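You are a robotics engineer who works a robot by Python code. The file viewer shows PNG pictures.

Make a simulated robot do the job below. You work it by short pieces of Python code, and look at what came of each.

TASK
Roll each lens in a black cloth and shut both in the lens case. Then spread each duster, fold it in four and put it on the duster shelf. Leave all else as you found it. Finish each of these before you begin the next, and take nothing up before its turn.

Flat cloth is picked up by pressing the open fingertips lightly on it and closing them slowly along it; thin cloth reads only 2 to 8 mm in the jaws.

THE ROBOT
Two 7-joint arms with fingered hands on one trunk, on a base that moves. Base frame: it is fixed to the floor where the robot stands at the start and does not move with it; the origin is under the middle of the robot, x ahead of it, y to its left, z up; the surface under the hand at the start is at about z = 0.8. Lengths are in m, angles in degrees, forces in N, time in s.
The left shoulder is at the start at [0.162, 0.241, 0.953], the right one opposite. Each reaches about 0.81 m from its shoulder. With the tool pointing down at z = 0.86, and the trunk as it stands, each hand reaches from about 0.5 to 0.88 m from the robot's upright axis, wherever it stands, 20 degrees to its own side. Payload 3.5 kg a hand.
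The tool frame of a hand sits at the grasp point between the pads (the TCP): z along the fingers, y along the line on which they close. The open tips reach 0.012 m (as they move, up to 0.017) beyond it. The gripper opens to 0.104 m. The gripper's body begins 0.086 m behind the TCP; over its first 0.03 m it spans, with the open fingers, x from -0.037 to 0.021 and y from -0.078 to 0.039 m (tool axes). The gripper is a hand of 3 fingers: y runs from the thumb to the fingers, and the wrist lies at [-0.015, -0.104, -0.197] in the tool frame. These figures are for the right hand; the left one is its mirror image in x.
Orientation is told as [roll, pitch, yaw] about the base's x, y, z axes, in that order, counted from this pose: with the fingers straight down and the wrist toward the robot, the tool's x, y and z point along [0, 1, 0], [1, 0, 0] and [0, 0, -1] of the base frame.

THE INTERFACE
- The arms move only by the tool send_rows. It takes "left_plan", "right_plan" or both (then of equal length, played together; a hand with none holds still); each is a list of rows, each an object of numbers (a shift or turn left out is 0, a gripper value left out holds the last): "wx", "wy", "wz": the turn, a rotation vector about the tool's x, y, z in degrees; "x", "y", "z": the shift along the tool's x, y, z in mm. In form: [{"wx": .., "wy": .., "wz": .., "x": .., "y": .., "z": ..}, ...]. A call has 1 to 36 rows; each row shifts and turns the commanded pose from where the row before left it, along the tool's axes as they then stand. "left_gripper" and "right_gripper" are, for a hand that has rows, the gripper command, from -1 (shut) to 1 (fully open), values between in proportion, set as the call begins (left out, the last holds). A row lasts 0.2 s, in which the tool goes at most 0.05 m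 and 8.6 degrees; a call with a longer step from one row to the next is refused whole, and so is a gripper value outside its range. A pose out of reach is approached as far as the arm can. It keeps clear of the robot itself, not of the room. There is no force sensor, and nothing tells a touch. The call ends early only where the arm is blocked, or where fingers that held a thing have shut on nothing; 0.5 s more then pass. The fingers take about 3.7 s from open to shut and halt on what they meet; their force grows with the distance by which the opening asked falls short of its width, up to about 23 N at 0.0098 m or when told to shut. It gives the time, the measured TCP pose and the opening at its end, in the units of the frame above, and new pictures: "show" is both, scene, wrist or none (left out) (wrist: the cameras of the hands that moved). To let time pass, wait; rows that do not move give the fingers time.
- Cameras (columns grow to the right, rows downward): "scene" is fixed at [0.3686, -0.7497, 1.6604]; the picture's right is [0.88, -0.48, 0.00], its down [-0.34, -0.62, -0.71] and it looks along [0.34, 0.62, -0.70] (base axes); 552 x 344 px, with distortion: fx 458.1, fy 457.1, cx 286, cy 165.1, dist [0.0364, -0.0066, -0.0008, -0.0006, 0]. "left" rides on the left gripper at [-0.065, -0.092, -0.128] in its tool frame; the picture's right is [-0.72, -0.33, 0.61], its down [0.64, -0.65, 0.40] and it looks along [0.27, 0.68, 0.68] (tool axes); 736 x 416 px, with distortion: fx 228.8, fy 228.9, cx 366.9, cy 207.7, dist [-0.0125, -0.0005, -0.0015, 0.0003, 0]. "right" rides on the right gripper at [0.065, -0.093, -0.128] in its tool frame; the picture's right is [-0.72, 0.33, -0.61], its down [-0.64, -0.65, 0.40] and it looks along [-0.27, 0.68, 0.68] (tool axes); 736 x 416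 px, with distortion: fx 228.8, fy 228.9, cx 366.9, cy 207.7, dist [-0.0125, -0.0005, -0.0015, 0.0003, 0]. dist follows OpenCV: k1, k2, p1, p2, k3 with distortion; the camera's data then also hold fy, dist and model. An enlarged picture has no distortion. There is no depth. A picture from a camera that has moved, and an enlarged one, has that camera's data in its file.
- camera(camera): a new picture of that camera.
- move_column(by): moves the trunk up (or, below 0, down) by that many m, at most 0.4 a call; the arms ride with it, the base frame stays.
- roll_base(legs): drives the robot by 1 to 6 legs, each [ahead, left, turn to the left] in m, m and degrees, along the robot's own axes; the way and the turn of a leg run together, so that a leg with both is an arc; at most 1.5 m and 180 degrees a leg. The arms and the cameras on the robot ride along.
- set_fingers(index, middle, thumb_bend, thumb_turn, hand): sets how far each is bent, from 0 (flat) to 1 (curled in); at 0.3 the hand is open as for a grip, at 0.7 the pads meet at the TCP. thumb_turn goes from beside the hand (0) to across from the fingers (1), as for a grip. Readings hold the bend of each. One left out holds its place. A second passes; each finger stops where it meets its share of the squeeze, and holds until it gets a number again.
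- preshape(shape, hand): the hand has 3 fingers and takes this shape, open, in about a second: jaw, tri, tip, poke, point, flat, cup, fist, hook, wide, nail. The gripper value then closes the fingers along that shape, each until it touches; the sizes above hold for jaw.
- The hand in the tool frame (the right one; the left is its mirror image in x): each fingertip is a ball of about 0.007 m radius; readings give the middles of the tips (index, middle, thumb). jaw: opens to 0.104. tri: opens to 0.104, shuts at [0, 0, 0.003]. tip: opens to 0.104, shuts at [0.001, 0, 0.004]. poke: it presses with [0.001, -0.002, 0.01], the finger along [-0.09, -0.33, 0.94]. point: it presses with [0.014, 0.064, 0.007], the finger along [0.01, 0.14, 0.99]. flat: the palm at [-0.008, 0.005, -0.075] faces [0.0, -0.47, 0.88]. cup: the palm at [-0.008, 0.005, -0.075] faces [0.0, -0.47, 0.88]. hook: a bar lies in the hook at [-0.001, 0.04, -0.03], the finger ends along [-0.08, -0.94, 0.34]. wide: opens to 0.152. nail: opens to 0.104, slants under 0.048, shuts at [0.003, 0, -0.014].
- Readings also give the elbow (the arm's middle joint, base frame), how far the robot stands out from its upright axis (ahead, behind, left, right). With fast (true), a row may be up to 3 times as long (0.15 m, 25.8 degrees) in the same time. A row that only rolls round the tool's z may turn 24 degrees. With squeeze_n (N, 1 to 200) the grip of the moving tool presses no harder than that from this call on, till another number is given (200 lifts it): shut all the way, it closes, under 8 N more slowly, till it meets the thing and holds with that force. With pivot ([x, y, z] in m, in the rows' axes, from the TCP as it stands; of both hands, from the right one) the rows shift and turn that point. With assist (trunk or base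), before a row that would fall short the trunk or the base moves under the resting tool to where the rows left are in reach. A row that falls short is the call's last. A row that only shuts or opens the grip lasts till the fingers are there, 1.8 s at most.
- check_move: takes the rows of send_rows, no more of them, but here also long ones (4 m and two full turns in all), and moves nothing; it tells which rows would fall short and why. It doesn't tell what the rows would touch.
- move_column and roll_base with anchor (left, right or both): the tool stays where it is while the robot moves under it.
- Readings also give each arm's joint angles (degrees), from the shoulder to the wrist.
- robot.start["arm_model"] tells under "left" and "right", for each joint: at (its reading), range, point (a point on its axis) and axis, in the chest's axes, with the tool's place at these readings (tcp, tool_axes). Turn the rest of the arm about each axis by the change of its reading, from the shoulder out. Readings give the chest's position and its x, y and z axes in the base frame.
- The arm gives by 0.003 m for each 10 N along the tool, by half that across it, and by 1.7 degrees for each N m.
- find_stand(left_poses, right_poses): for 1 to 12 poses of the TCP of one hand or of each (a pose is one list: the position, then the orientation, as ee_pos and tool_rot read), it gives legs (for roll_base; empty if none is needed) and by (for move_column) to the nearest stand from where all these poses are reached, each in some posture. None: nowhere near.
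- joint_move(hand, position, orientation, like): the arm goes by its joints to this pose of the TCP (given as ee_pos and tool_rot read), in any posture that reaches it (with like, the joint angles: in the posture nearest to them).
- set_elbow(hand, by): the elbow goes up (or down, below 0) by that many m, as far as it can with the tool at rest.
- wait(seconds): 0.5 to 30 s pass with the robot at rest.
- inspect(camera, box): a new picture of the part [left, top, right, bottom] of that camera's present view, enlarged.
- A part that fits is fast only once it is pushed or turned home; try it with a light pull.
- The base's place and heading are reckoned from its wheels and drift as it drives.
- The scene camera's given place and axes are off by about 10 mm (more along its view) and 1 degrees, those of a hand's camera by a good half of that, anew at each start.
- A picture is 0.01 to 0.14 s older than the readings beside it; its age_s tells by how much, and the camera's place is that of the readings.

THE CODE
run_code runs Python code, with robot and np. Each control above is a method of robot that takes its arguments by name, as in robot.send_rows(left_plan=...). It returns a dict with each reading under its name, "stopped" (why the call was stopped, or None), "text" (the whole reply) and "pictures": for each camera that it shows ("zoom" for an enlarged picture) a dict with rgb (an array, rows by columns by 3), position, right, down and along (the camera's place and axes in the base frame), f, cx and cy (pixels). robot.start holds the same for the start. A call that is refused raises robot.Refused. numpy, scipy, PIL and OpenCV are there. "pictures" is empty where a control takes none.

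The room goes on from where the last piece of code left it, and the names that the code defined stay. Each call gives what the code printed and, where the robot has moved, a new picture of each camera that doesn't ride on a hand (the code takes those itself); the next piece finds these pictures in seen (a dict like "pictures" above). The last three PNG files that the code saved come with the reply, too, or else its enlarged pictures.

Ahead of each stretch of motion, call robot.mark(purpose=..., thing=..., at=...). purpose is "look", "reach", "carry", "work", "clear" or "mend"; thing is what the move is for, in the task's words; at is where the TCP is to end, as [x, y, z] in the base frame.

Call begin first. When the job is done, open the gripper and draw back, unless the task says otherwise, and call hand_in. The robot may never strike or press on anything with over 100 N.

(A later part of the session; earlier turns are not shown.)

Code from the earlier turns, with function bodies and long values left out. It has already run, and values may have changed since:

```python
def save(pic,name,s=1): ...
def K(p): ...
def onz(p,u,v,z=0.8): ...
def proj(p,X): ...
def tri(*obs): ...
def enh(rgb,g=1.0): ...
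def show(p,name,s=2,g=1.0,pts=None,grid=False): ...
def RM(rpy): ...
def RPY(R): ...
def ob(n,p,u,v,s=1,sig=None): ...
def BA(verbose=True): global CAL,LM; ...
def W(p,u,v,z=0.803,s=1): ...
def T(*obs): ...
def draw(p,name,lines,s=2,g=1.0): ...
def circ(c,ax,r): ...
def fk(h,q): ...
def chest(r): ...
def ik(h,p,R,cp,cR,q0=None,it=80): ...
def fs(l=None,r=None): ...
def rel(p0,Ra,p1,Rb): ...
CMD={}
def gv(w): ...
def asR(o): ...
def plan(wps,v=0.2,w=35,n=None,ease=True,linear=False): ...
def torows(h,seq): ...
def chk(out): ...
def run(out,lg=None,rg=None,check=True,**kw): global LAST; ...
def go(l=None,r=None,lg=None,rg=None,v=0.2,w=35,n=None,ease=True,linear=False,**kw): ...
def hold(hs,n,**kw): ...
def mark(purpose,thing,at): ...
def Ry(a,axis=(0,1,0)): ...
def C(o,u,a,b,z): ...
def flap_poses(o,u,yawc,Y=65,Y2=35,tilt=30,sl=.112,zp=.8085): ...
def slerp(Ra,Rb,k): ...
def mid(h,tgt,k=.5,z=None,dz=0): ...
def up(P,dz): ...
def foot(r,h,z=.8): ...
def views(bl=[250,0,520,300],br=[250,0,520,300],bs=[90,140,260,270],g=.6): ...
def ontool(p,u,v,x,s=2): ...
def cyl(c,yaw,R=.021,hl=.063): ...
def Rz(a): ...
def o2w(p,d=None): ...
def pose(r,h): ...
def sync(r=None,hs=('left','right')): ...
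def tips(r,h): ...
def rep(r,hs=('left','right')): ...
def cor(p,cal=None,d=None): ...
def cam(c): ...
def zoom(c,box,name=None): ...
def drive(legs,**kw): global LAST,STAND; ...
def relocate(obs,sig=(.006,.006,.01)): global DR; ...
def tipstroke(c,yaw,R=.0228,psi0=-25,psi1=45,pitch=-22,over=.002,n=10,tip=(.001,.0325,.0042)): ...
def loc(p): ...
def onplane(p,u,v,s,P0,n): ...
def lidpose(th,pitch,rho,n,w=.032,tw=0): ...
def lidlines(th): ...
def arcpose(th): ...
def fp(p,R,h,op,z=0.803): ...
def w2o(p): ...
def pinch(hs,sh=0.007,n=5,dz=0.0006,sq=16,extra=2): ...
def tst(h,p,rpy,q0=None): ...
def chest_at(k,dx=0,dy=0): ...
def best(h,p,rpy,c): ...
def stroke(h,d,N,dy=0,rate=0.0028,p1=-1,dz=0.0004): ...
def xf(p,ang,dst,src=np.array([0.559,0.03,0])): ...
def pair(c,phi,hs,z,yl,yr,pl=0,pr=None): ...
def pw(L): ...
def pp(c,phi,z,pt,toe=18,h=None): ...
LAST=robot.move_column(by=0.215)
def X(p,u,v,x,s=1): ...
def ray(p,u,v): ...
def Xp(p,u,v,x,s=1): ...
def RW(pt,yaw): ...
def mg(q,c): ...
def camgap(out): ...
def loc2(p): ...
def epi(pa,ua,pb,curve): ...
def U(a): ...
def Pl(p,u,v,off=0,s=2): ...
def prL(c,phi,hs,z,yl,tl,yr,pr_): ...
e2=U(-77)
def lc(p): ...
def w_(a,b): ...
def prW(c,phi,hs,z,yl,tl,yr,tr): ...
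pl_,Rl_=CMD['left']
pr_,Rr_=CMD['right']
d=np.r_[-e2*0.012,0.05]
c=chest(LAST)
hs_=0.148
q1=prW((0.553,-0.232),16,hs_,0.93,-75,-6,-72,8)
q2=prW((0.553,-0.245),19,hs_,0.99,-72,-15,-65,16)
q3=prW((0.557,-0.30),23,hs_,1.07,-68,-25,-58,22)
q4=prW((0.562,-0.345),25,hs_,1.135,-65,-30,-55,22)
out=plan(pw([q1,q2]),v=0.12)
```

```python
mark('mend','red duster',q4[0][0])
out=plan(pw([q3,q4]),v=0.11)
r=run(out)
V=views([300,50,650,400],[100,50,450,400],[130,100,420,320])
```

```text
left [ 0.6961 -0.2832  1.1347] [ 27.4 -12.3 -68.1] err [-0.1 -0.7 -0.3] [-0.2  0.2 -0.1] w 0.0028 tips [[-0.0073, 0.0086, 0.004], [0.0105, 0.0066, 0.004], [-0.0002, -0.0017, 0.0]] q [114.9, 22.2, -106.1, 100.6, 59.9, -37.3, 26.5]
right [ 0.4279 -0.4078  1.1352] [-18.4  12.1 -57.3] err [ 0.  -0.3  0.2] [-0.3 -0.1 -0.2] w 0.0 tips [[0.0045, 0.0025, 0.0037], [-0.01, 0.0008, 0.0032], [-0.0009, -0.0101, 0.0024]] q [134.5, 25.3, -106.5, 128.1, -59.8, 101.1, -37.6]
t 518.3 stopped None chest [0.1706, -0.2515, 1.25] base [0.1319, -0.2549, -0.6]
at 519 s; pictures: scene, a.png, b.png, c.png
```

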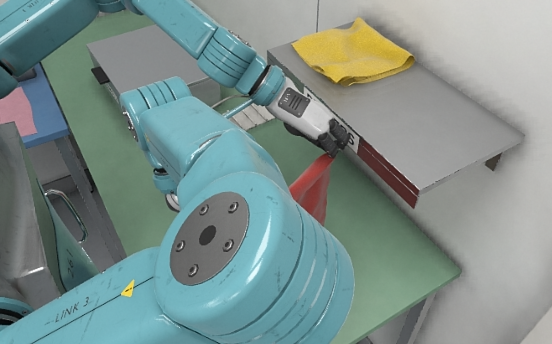

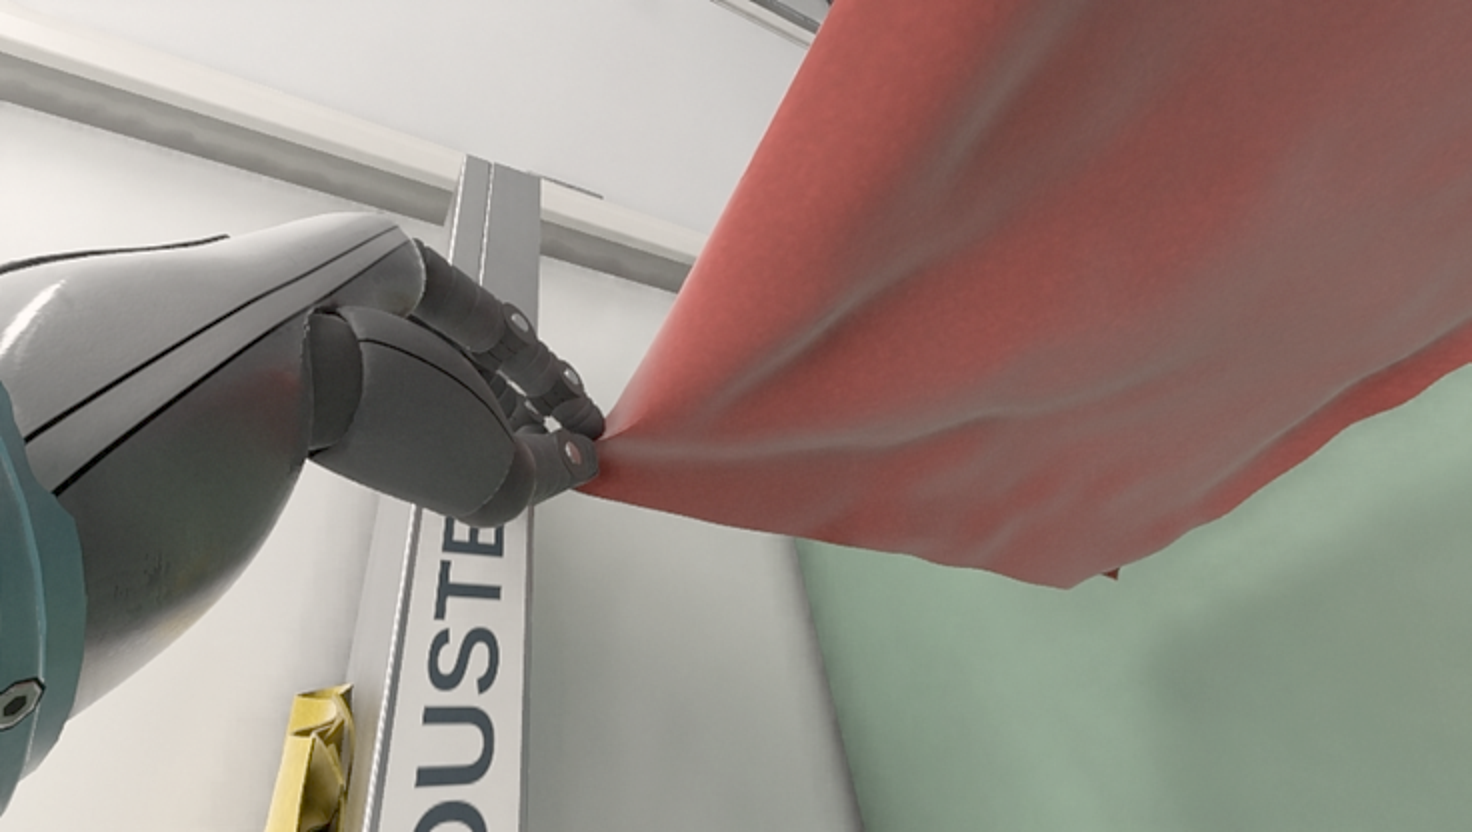

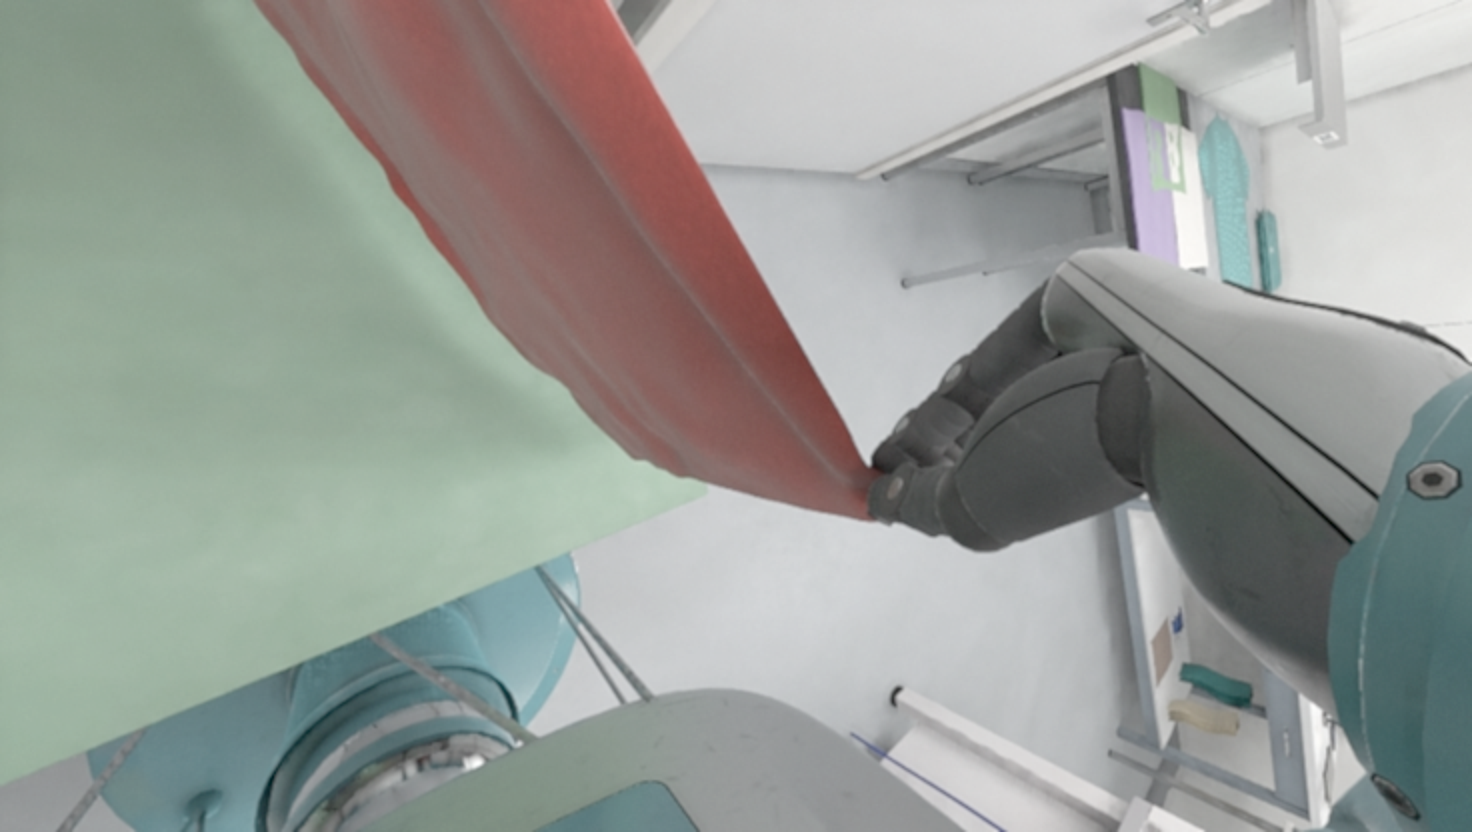

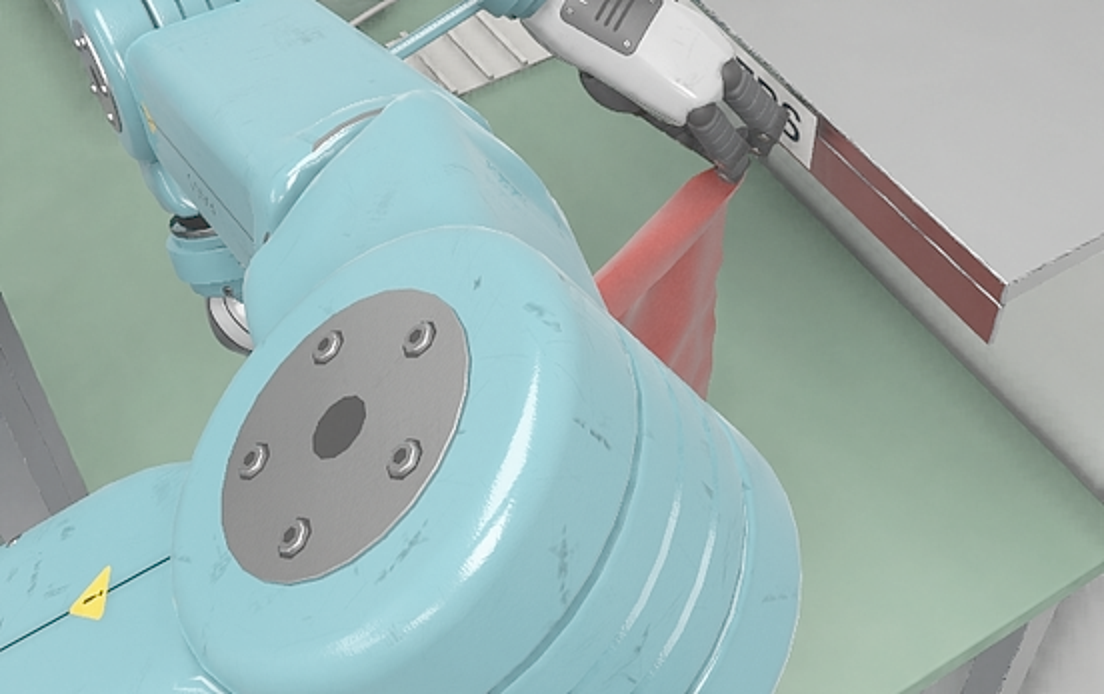

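```python
A=zoom('left',[500,200,660,330]);show(A,'a.png',2,0.5)
B=zoom('right',[140,30,340,300]);show(B,'b.png',2,0.5)
Cc=zoom('left',[480,60,736,330]);show(Cc,'c.png',2,0.5)
pl_,pr_=CMD['left'][0],CMD['right'][0]
n_=np.r_[U(115),0];P0=(pl_+pr_)/2
def onpl(p,u,v,s=2,off=0):
    a=W(p,u,v,0.9,s);o=np.array(cor(p)['position']);d=a-o;t=((P0+n_*off-o)@n_)/(d@n_);x=o+t*d
    return x.round(3),round(float((x-P0)[:2]@U(25)),3)
for uv in [(1070,588),(1115,575),(1200,520),(1340,430),(1470,365),(900,552)]: print(uv,onpl(V['left'],*uv))
for uv in [(640,460),(565,385),(500,330),(400,200),(260,0),(690,477)]: print(uv,onpl(V['right'],*uv))
```

```text
(1070, 588) (array([ 0.732, -0.266,  0.819]), 0.188)
(1115, 575) (array([ 0.719, -0.272,  0.798]), 0.173)
(1200, 520) (array([ 0.676, -0.292,  0.797]), 0.125)
(1340, 430) (array([ 0.618, -0.319,  0.794]), 0.062)
(1470, 365) (array([ 0.58 , -0.336,  0.775]), 0.02)
(900, 552) (array([ 0.721, -0.271,  0.962]), 0.175)
(640, 460) (array([ 0.405, -0.418,  0.848]), -0.173)
(565, 385) (array([ 0.467, -0.389,  0.816]), -0.104)
(500, 330) (array([ 0.515, -0.367,  0.766]), -0.052)
(400, 200) (array([ 0.602, -0.326,  0.794]), 0.044)
(260, 0) (array([ 0.685, -0.288,  0.849]), 0.135)
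(690, 477) (array([ 0.399, -0.421,  0.925]), -0.18)
at 523 s; pictures: a.png, b.png, c.png
```

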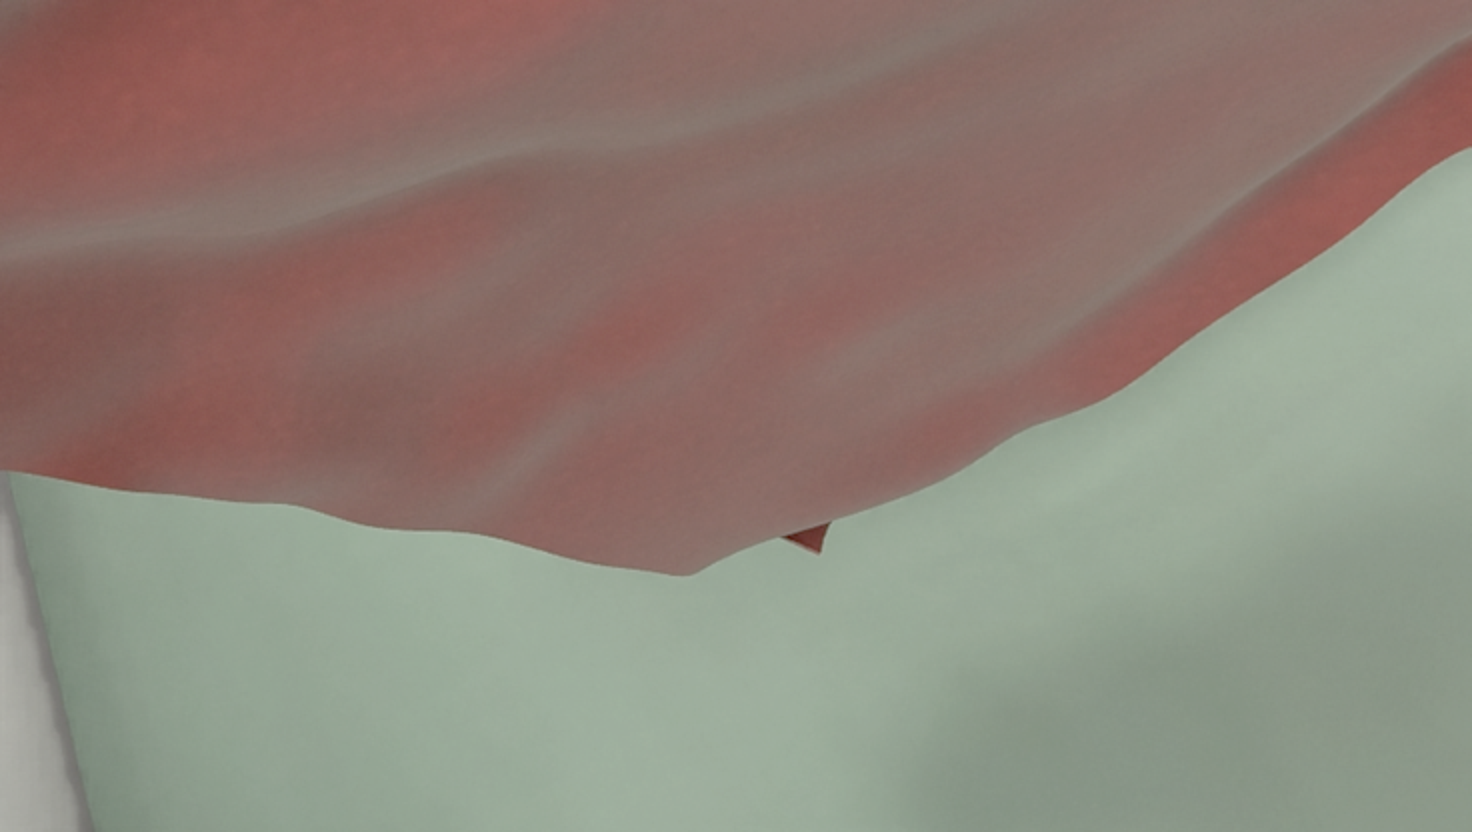

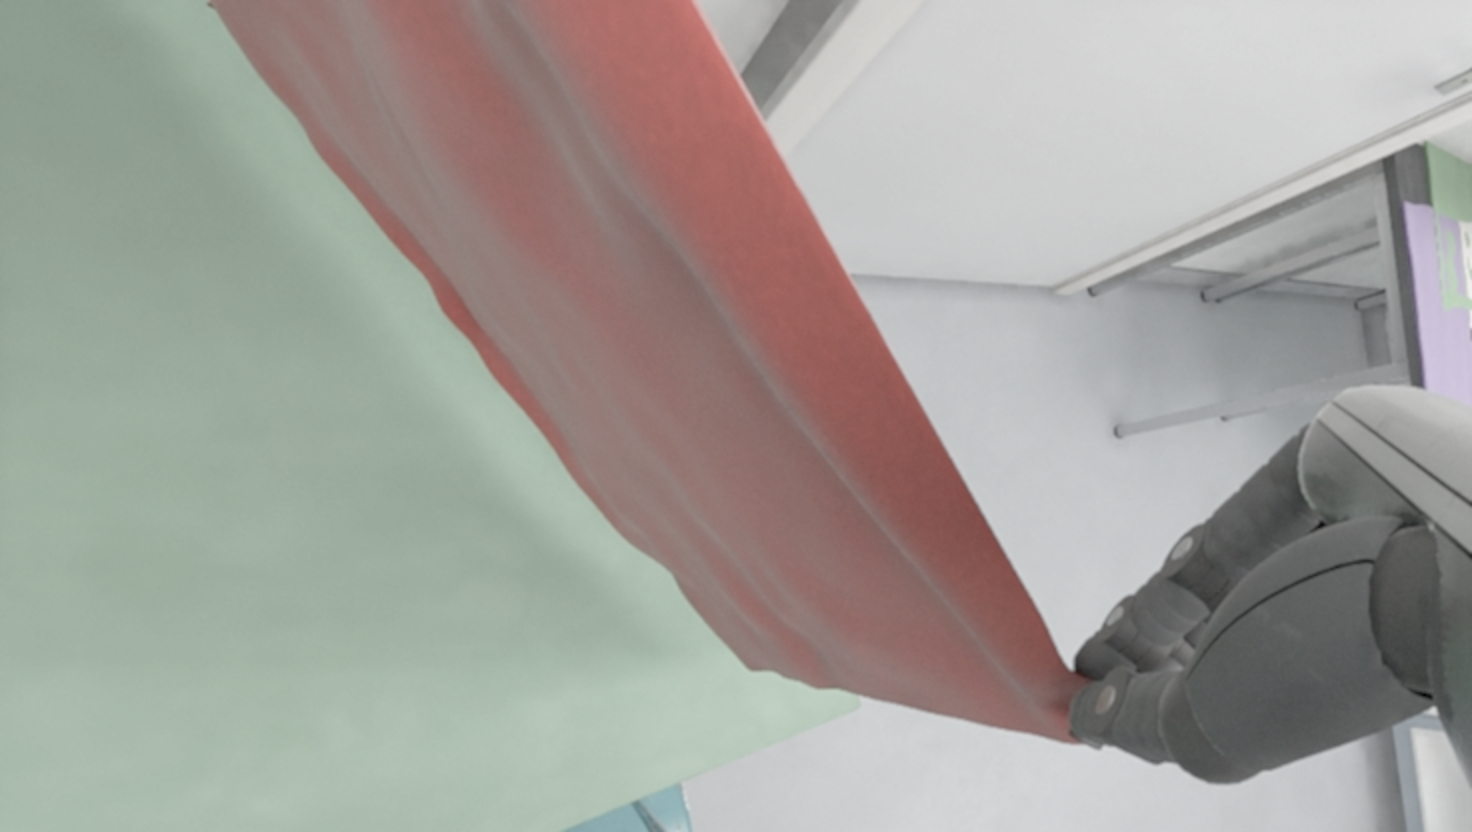

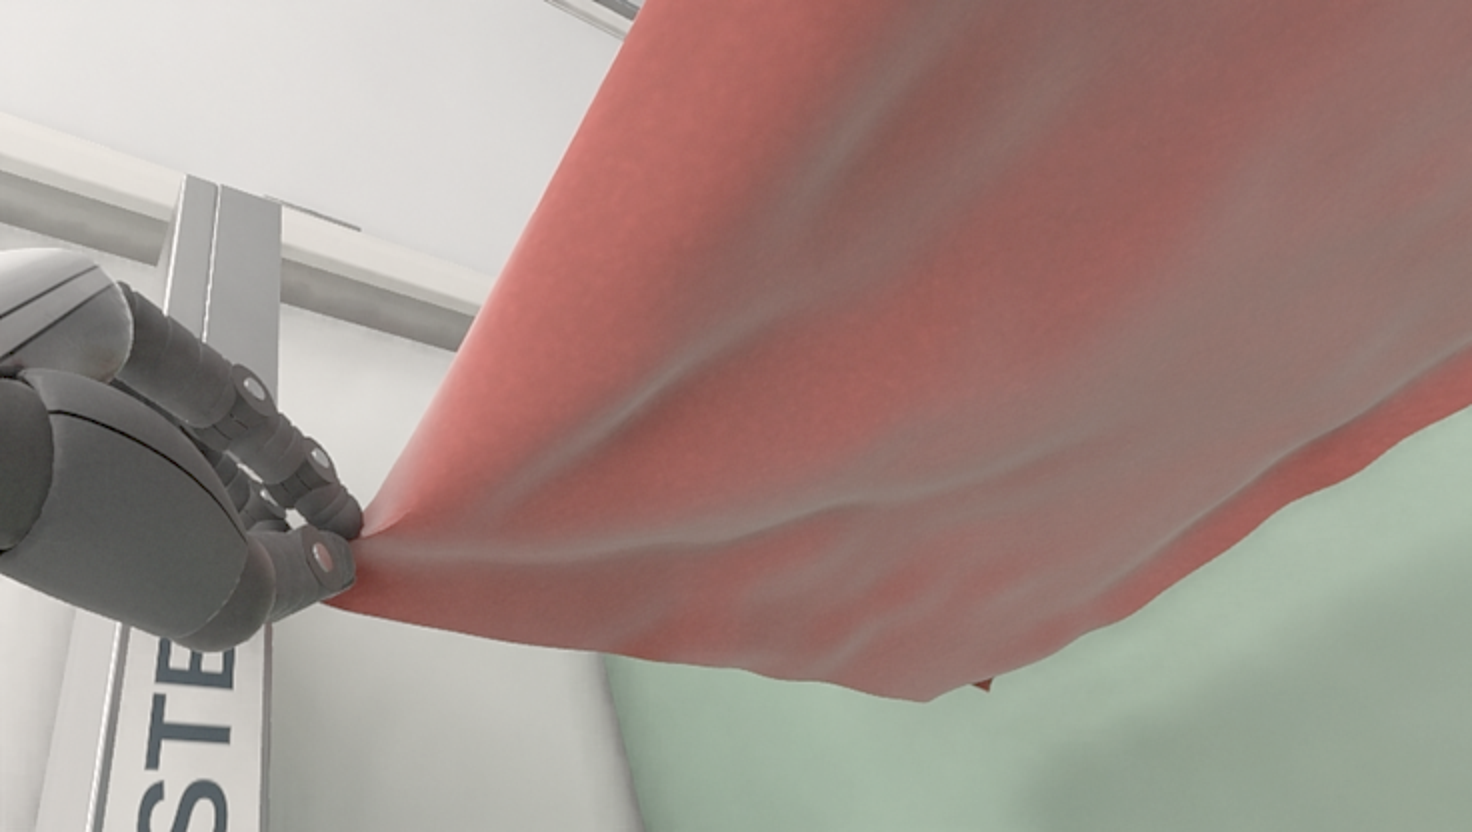

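```python
Lf=robot.camera(camera='left')['pictures']['left'];Rf=robot.camera(camera='right')['pictures']['right']
Bl=zoom('left',[480,0,736,330]);Br=zoom('right',[80,0,380,300])
show(Bl,'a.png',2,0.5);show(Br,'b.png',2,0.5)
def redmask(p):
    x=p['rgb'].astype(int);return (x[...,0]-x[...,1])>6
import cv2
def hem(p,g=True):
    m=redmask(p).astype(np.uint8);m=cv2.morphologyEx(m,cv2.MORPH_OPEN,np.ones((2,2)))
    cs,_=cv2.findContours(m,cv2.RETR_EXTERNAL,cv2.CHAIN_APPROX_NONE);c=max(cs,key=len)[:,0,:]
    x=p['rgb'].astype(int);gr=cv2.dilate(((x[...,1]-x[...,0])>10).astype(np.uint8),np.ones((7,7)))
    return c[gr[c[:,1],c[:,0]]>0]
hl=hem(Bl);hr=hem(Br);print(len(hl),len(hr))
ol=np.array(cor(Bl)['position']);orr=np.array(cor(Br)['position'])
dl=np.array([W(Bl,u,v,0.8,1)-ol for u,v in hl]);dl/=np.linalg.norm(dl,axis=1)[:,None]
dr=np.array([W(Br,u,v,0.8,1)-orr for u,v in hr]);dr/=np.linalg.norm(dr,axis=1)[:,None]
print(ol,orr)
```

```text
359 425
[ 0.547  -0.2197  1.1985] [ 0.4775 -0.2881  1.2633]
at 525 s; pictures: a.png, b.png
```

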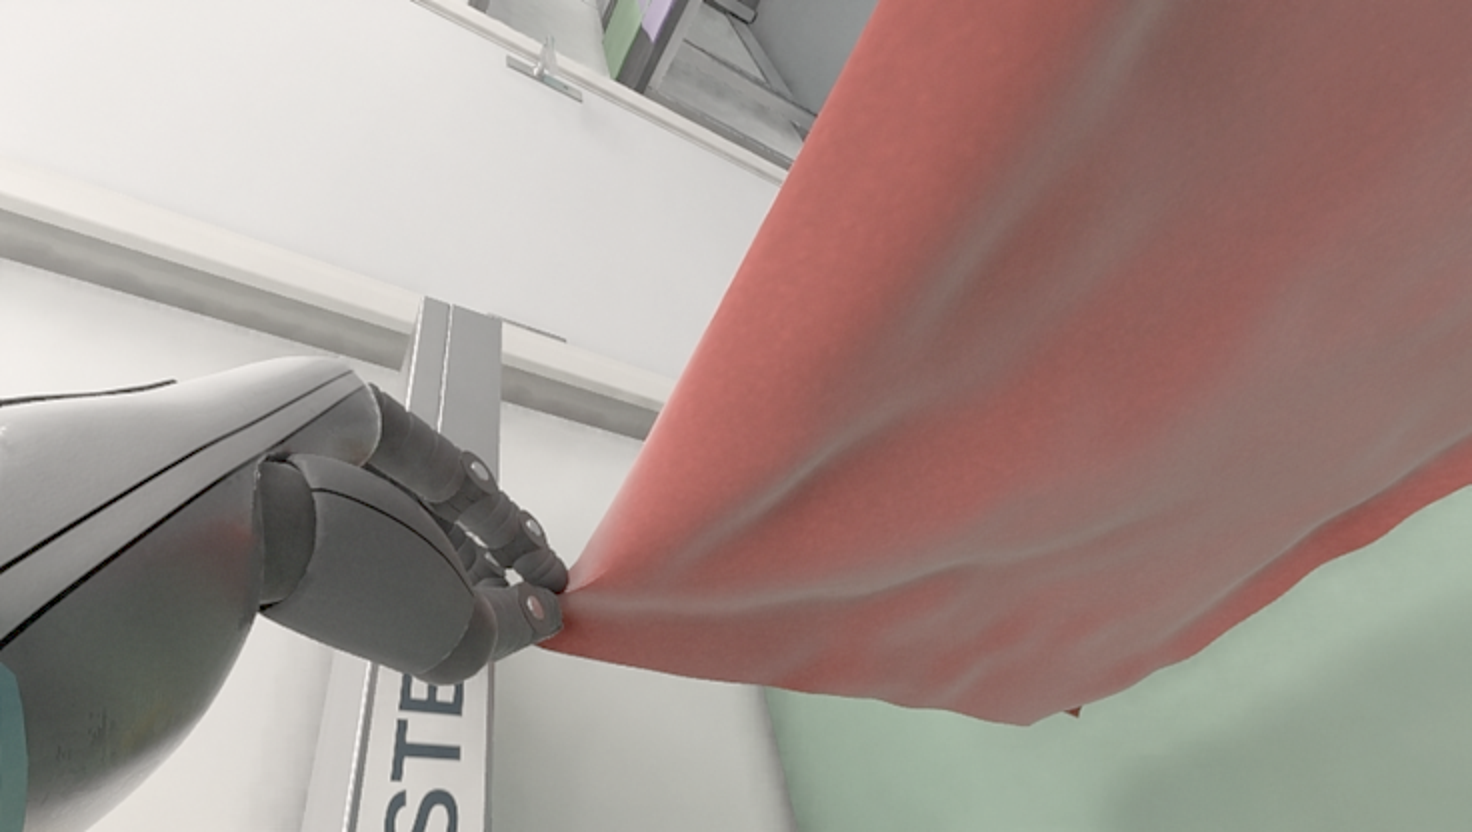

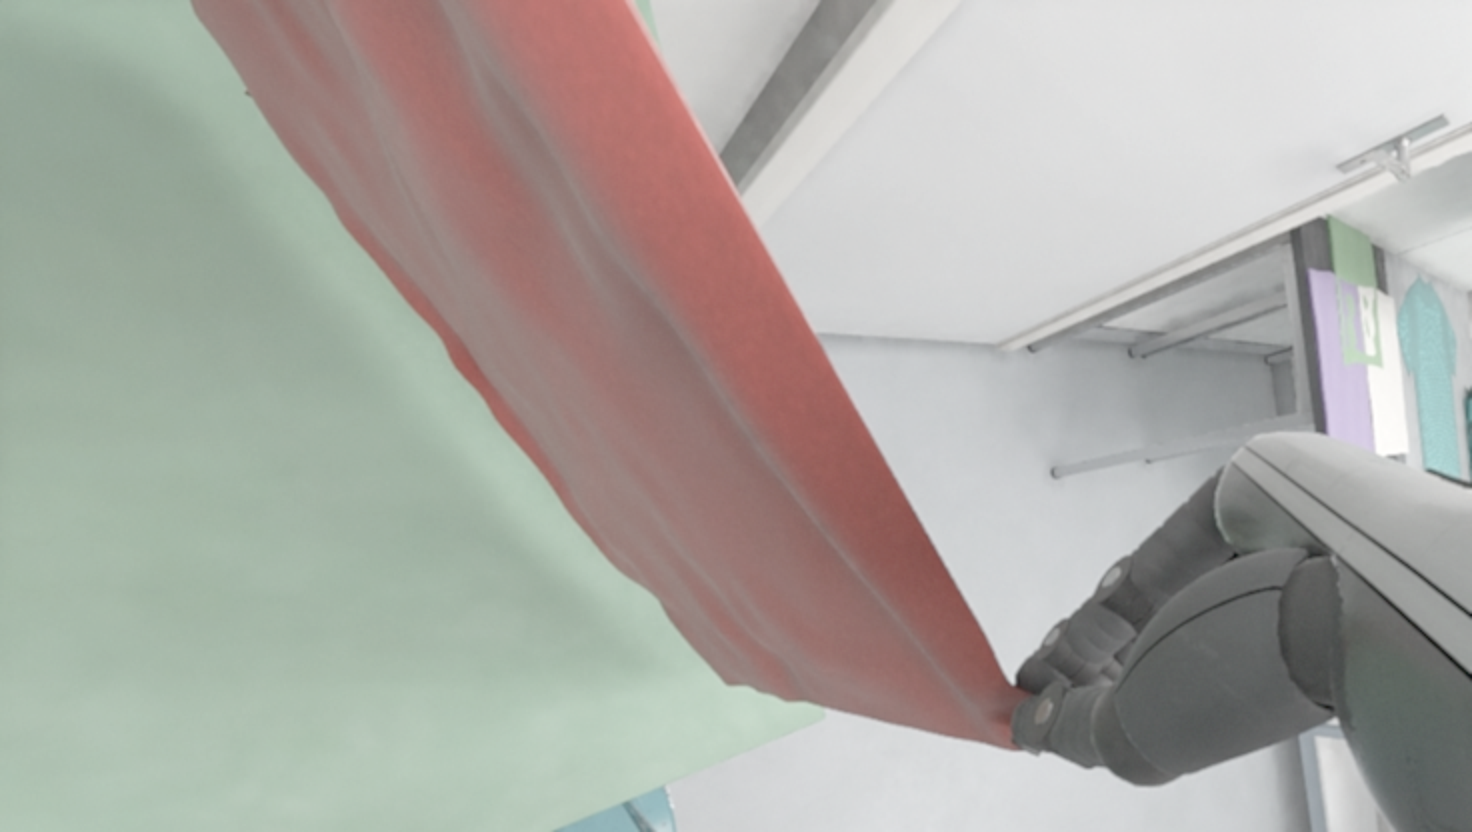

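```python
print(T((Bl,1078,715,2),(Br,246,93,2)))
# epipolar match along the hem
b=orr-ol;b/=np.linalg.norm(b)
ref=np.array([0,0,-1.])-b*(b@[0,0,-1.]);ref/=np.linalg.norm(ref);r2=np.cross(b,ref)
al=np.arctan2(dl@r2,dl@ref);ar=np.arctan2(dr@r2,dr@ref)
selr=np.where((hr[:,0]*2<740)&(hr[:,1]*2>5)&~((hr[:,0]*2>600)&(hr[:,1]*2<200)))[0]
for i in np.where(hl[:,0]*2>900)[0][::14]:
    j=selr[np.argmin(abs(ar[selr]-al[i]))]
    x=T((Bl,hl[i,0],hl[i,1],1),(Br,hr[j,0],hr[j,1],1));x=np.array(x[0] if isinstance(x,tuple) else x)
    print(hl[i]*2,hr[j]*2,x.round(3),'along',round(float((x-P0)[:2]@U(25)),3),'left',round(float((x-P0)[:2]@U(115)),3))
```

```text
(array([ 0.7041, -0.2754,  0.8428]), [0.0006, 0.0006])
[902 706] [194   6] [ 0.674 -0.269  0.979] along 0.133 left 0.022
[930 708] [194   6] [ 0.69  -0.271  0.945] along 0.147 left 0.013
[958 712] [194   6] [ 0.703 -0.271  0.915] along 0.159 left 0.007
[986 720] [194   6] [ 0.714 -0.271  0.887] along 0.169 left 0.003
[1014  724] [194   6] [ 0.713 -0.27   0.879] along 0.169 left 0.005
[1042  718] [220  42] [ 0.708 -0.273  0.867] along 0.163 left 0.004
[1070  714] [246  82] [ 0.707 -0.276  0.845] along 0.16 left 0.001
[1094  702] [264 112] [ 0.694 -0.279  0.849] along 0.147 left 0.004
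[1122  692] [286 146] [ 0.685 -0.283  0.841] along 0.138 left 0.004
[1150  674] [314 180] [ 0.673 -0.288  0.839] along 0.125 left 0.004
[1178  664] [338 212] [ 0.668 -0.293  0.822] along 0.118 left 0.002
[1206  648] [352 236] [ 0.654 -0.296  0.831] along 0.104 left 0.005
[1234  628] [378 264] [ 0.644 -0.302  0.828] along 0.092 left 0.004
[1262  610] [394 286] [ 0.632 -0.306  0.833] along 0.08 left 0.006
[1290  592] [412 308] [ 0.623 -0.31   0.833] along 0.07 left 0.006
[1318  568] [436 332] [ 0.612 -0.316  0.832] along 0.058 left 0.005
[1346  556] [448 350] [ 0.605 -0.32   0.826] along 0.05 left 0.005
[1374  544] [454 364] [ 0.597 -0.32   0.83 ] along 0.043 left 0.008
[1402  524] [466 380] [ 0.588 -0.323  0.836] along 0.033 left 0.009
[1430  506] [482 398] [ 0.581 -0.328  0.83 ] along 0.024 left 0.008
[1458  492] [490 410] [ 0.574 -0.33   0.831] along 0.018 left 0.009
at 525 s; pictures: none, as the robot has not moved
```

```python
c=chest(LAST)
def mkq(cx,cy,phi,z,tl,yr,tr): return prW((cx,cy),phi,hs_,z,phi-90,tl,yr,tr)
Q=[mkq(0.561,-0.317,22,1.109,-29,-55,22),mkq(0.558,-0.275,18,1.093,-27,-55,24),mkq(0.548,-0.243,18,1.066,-24,-55,25),mkq(0.530,-0.187,18,1.012,-18,-55,25),mkq(0.514,-0.137,18,0.965,-12,-55,25)]
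for q in Q: print(q[0][0].round(3),q[1][0].round(3),mg(q,c))
out=plan(pw(Q),v=0.16);print(len(out['left']),chk(out),min(camgap(out)))
Qb=[mkq(0.535,-0.20,18,0.93,-6,-60,18),mkq(0.550,-0.25,18,0.87,-2,-66,8),mkq(0.556,-0.268,18,0.82,0,-70,2)]
out2=plan(pw(Q+Qb),v=0.16);print(len(out2['left']),chk(out2),min(camgap(out2)))
```

```text
[ 0.698 -0.262  1.109] [ 0.424 -0.372  1.109] [44.0, 18.8]
[ 0.699 -0.229  1.093] [ 0.417 -0.321  1.093] [44.3, 22.8]
[ 0.689 -0.197  1.066] [ 0.407 -0.289  1.066] [41.8, 22.8]
[ 0.671 -0.141  1.012] [ 0.389 -0.233  1.012] [40.9, 11.4]
[ 0.655 -0.091  0.965] [ 0.373 -0.183  0.965] [43.8, 2.3]
12 ['every row is in reach'] 0.102
18 ['every row is in reach'] 0.102
at 525 s; pictures: scene
```

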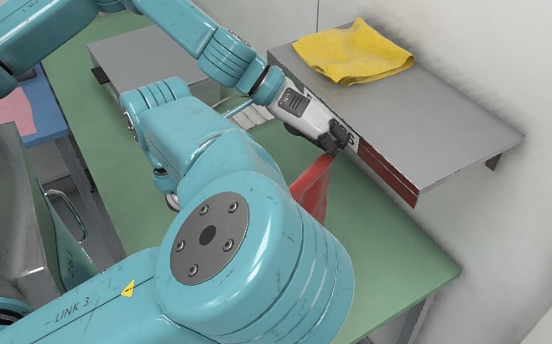

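```python
Q[-1]=mkq(0.516,-0.143,18,0.968,-12,-52,27)
print(mg(Q[-1],c))
mark('work','red duster',Q[-1][0][0])
out=plan(pw(Q),v=0.14);r=run(out)
V=views([250,0,736,416],[0,0,486,416],[130,140,380,320])
```

```text
[44.1, 4.4]
left [ 0.6564 -0.0977  0.9682] [ 11.6  -3.8 -72.5] err [-0.3 -0.4  0.2] [-0.1 -0.2 -0.1] w 0.0028 tips [[-0.0073, 0.0086, 0.004], [0.0105, 0.0066, 0.004], [-0.0002, -0.0017, 0.0]] q [102.9, 47.2, -117.7, 100.6, 102.2, -25.8, -32.7]
right [ 0.376  -0.1892  0.9673] [-22.   15.9 -55.4] err [ 0.8 -0.4 -0.7] [-0.3 -0.1 -0.2] w 0.0 tips [[0.0045, 0.0025, 0.0037], [-0.01, 0.0008, 0.0032], [-0.0009, -0.0101, 0.0024]] q [90.3, -16.7, -99.7, 94.3, -82.8, 108.0, -21.2]
t 528.1 stopped None chest [0.1705, -0.2515, 1.2498] base [0.1319, -0.2549, -0.6]
at 529 s; pictures: scene, a.png, b.png, c.png
```

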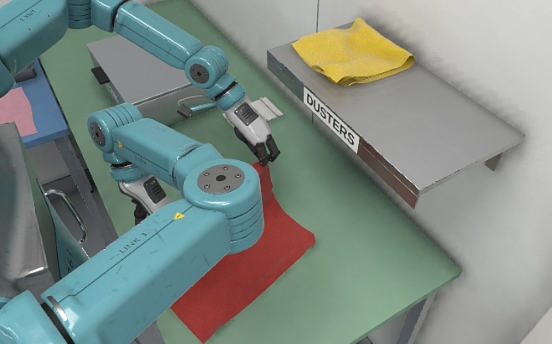

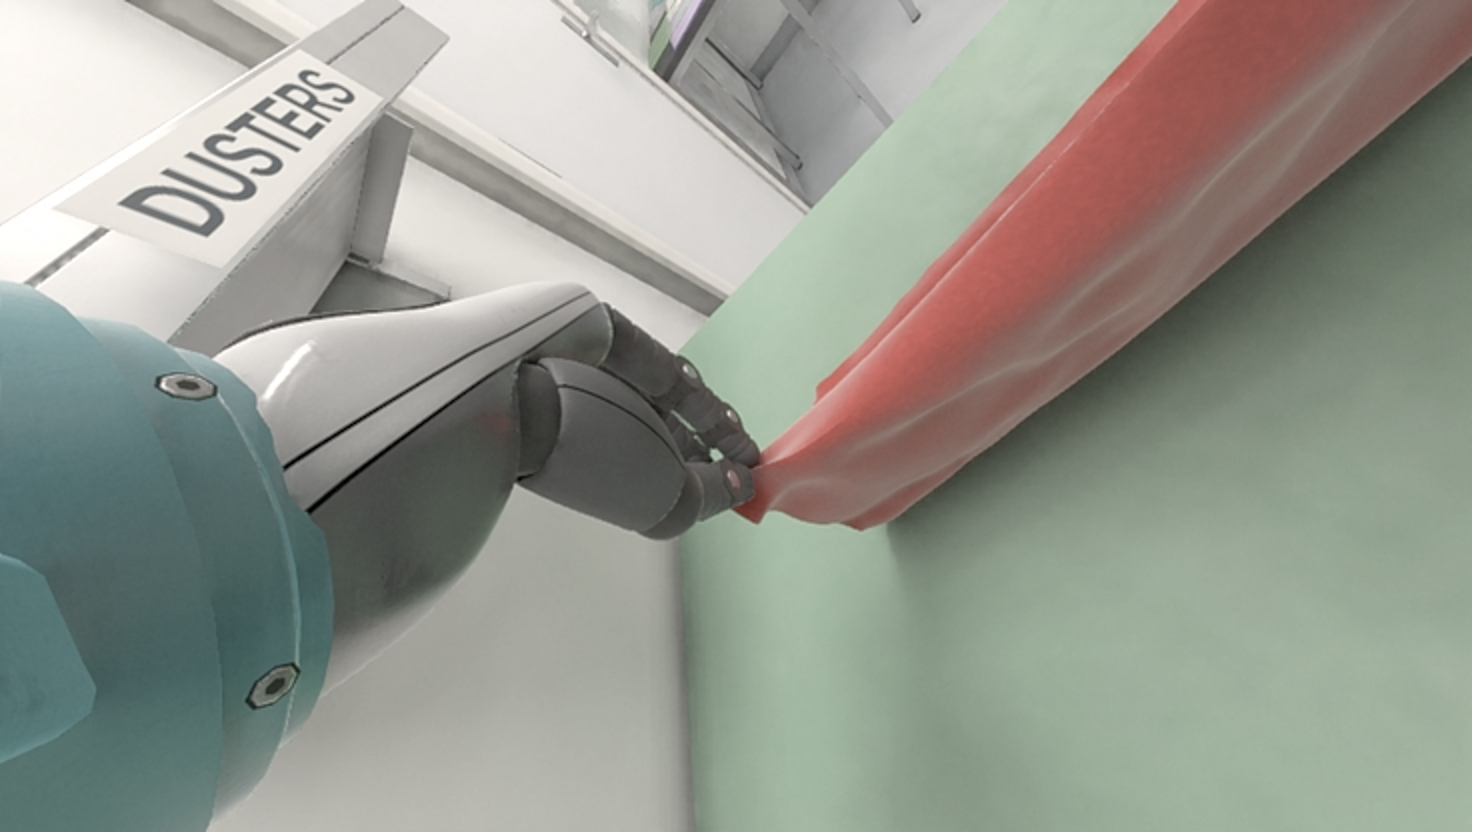

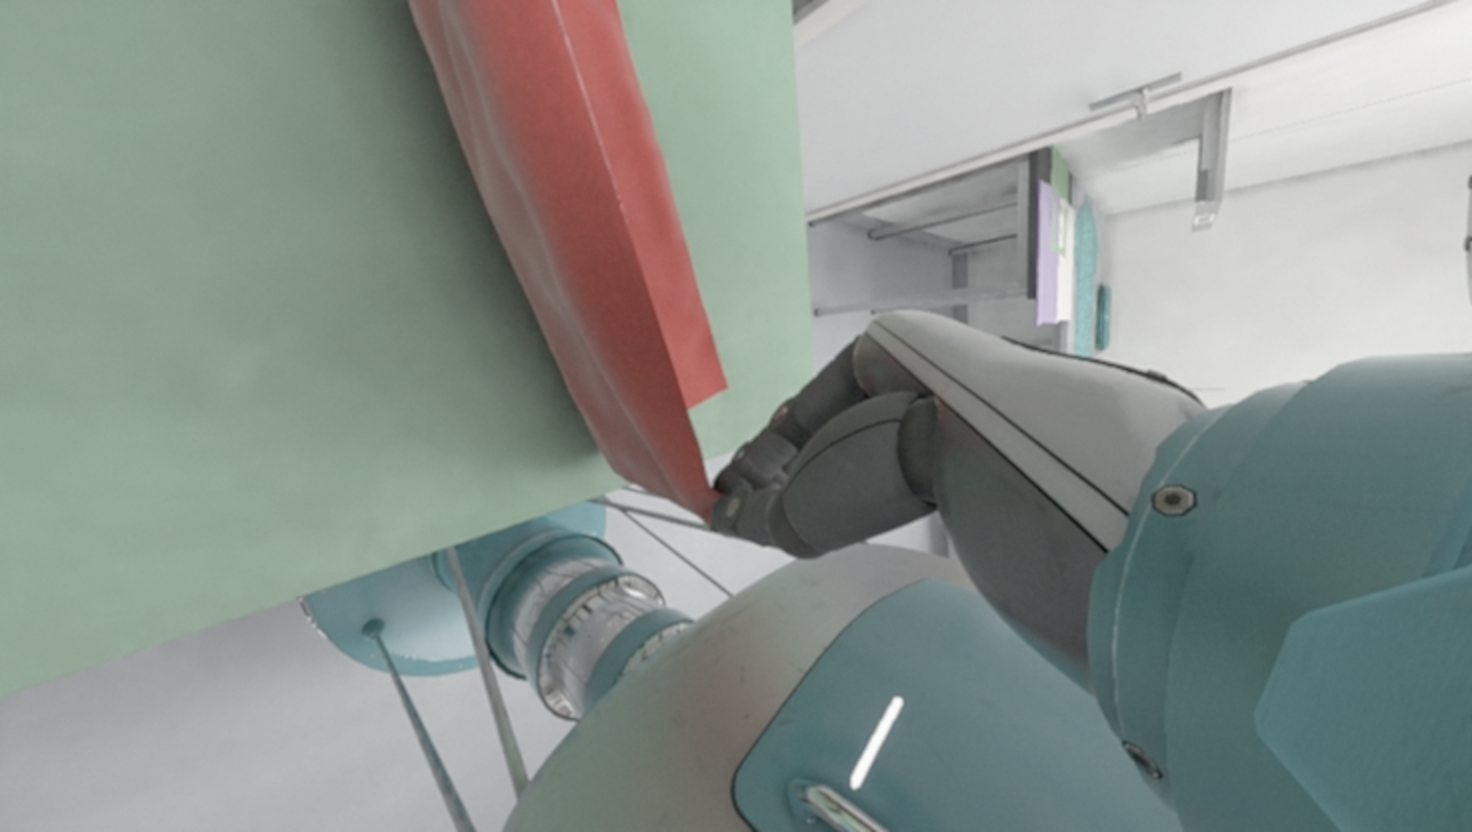

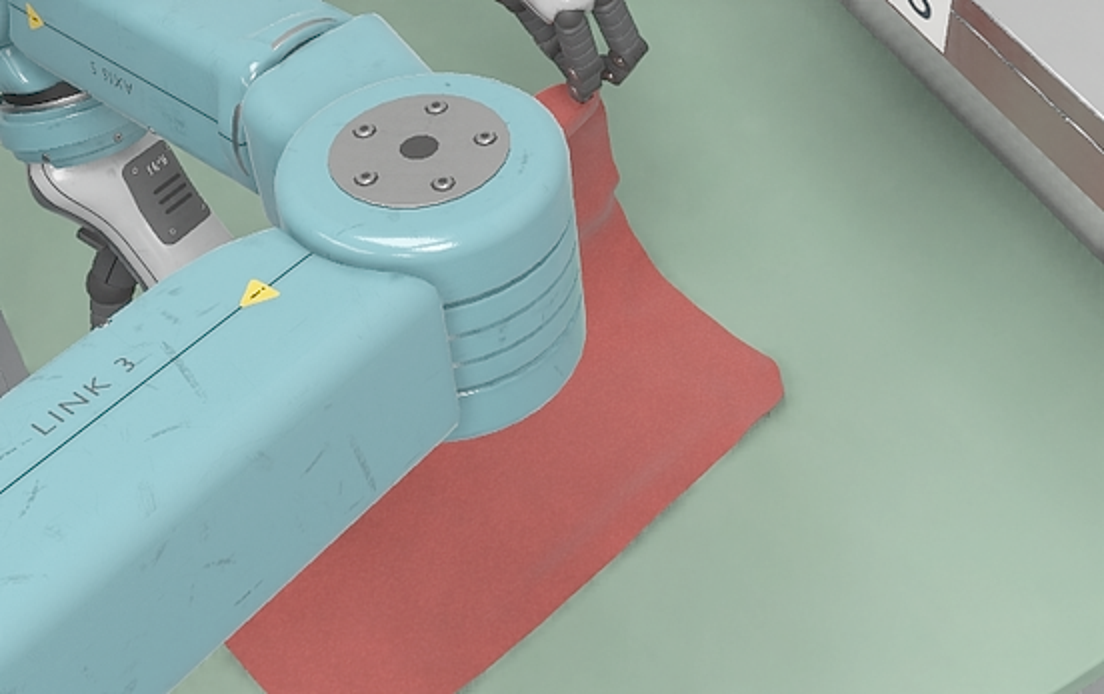

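```python
A=zoom('scene',[270,205,340,265]);show(A,'a.png',2,0.6)
B=zoom('scene',[150,190,340,344]);show(B,'b.png',2,0.6)
Cc=zoom('left',[480,120,600,230]);show(Cc,'c.png',2,0.6)
for uv in [(725,388),(690,410),(700,290),(665,160),(618,0)]: print('R',uv,W(V['right'],*uv,0.802,2).round(4))
for uv in [(818,388),(925,272),(1000,195),(1178,0)]: print('L',uv,W(V['left'],*uv,0.802,2).round(4))
for uv in [(783,398),(777,362),(745,345),(670,280),(615,195),(620,555),(465,690)]: print('S',uv,W(V['scene'],*uv,0.802,2).round(4))
```

```text
R (725, 388) [ 0.4033 -0.3362  0.802 ]
R (690, 410) [ 0.3882 -0.2945  0.802 ]
R (700, 290) [ 0.4891 -0.3142  0.802 ]
R (665, 160) [ 0.5863 -0.2874  0.802 ]
R (618, 0) [ 0.684  -0.2568  0.802 ]
L (818, 388) [ 0.7114 -0.2492  0.802 ]
L (925, 272) [ 0.5936 -0.2853  0.802 ]
L (1000, 195) [ 0.5295 -0.3019  0.802 ]
L (1178, 0) [ 0.4102 -0.3402  0.802 ]
S (783, 398) [ 0.7096 -0.2438  0.802 ]
S (777, 362) [ 0.7199 -0.2201  0.802 ]
S (745, 345) [ 0.7096 -0.2002  0.802 ]
S (670, 280) [ 0.6943 -0.135   0.802 ]
S (615, 195) [ 0.6969 -0.0565  0.802 ]
S (620, 555) [ 0.579  -0.2881  0.802 ]
S (465, 690) [ 0.4736 -0.3179  0.802 ]
at 529 s; pictures: a.png, b.png, c.png
```

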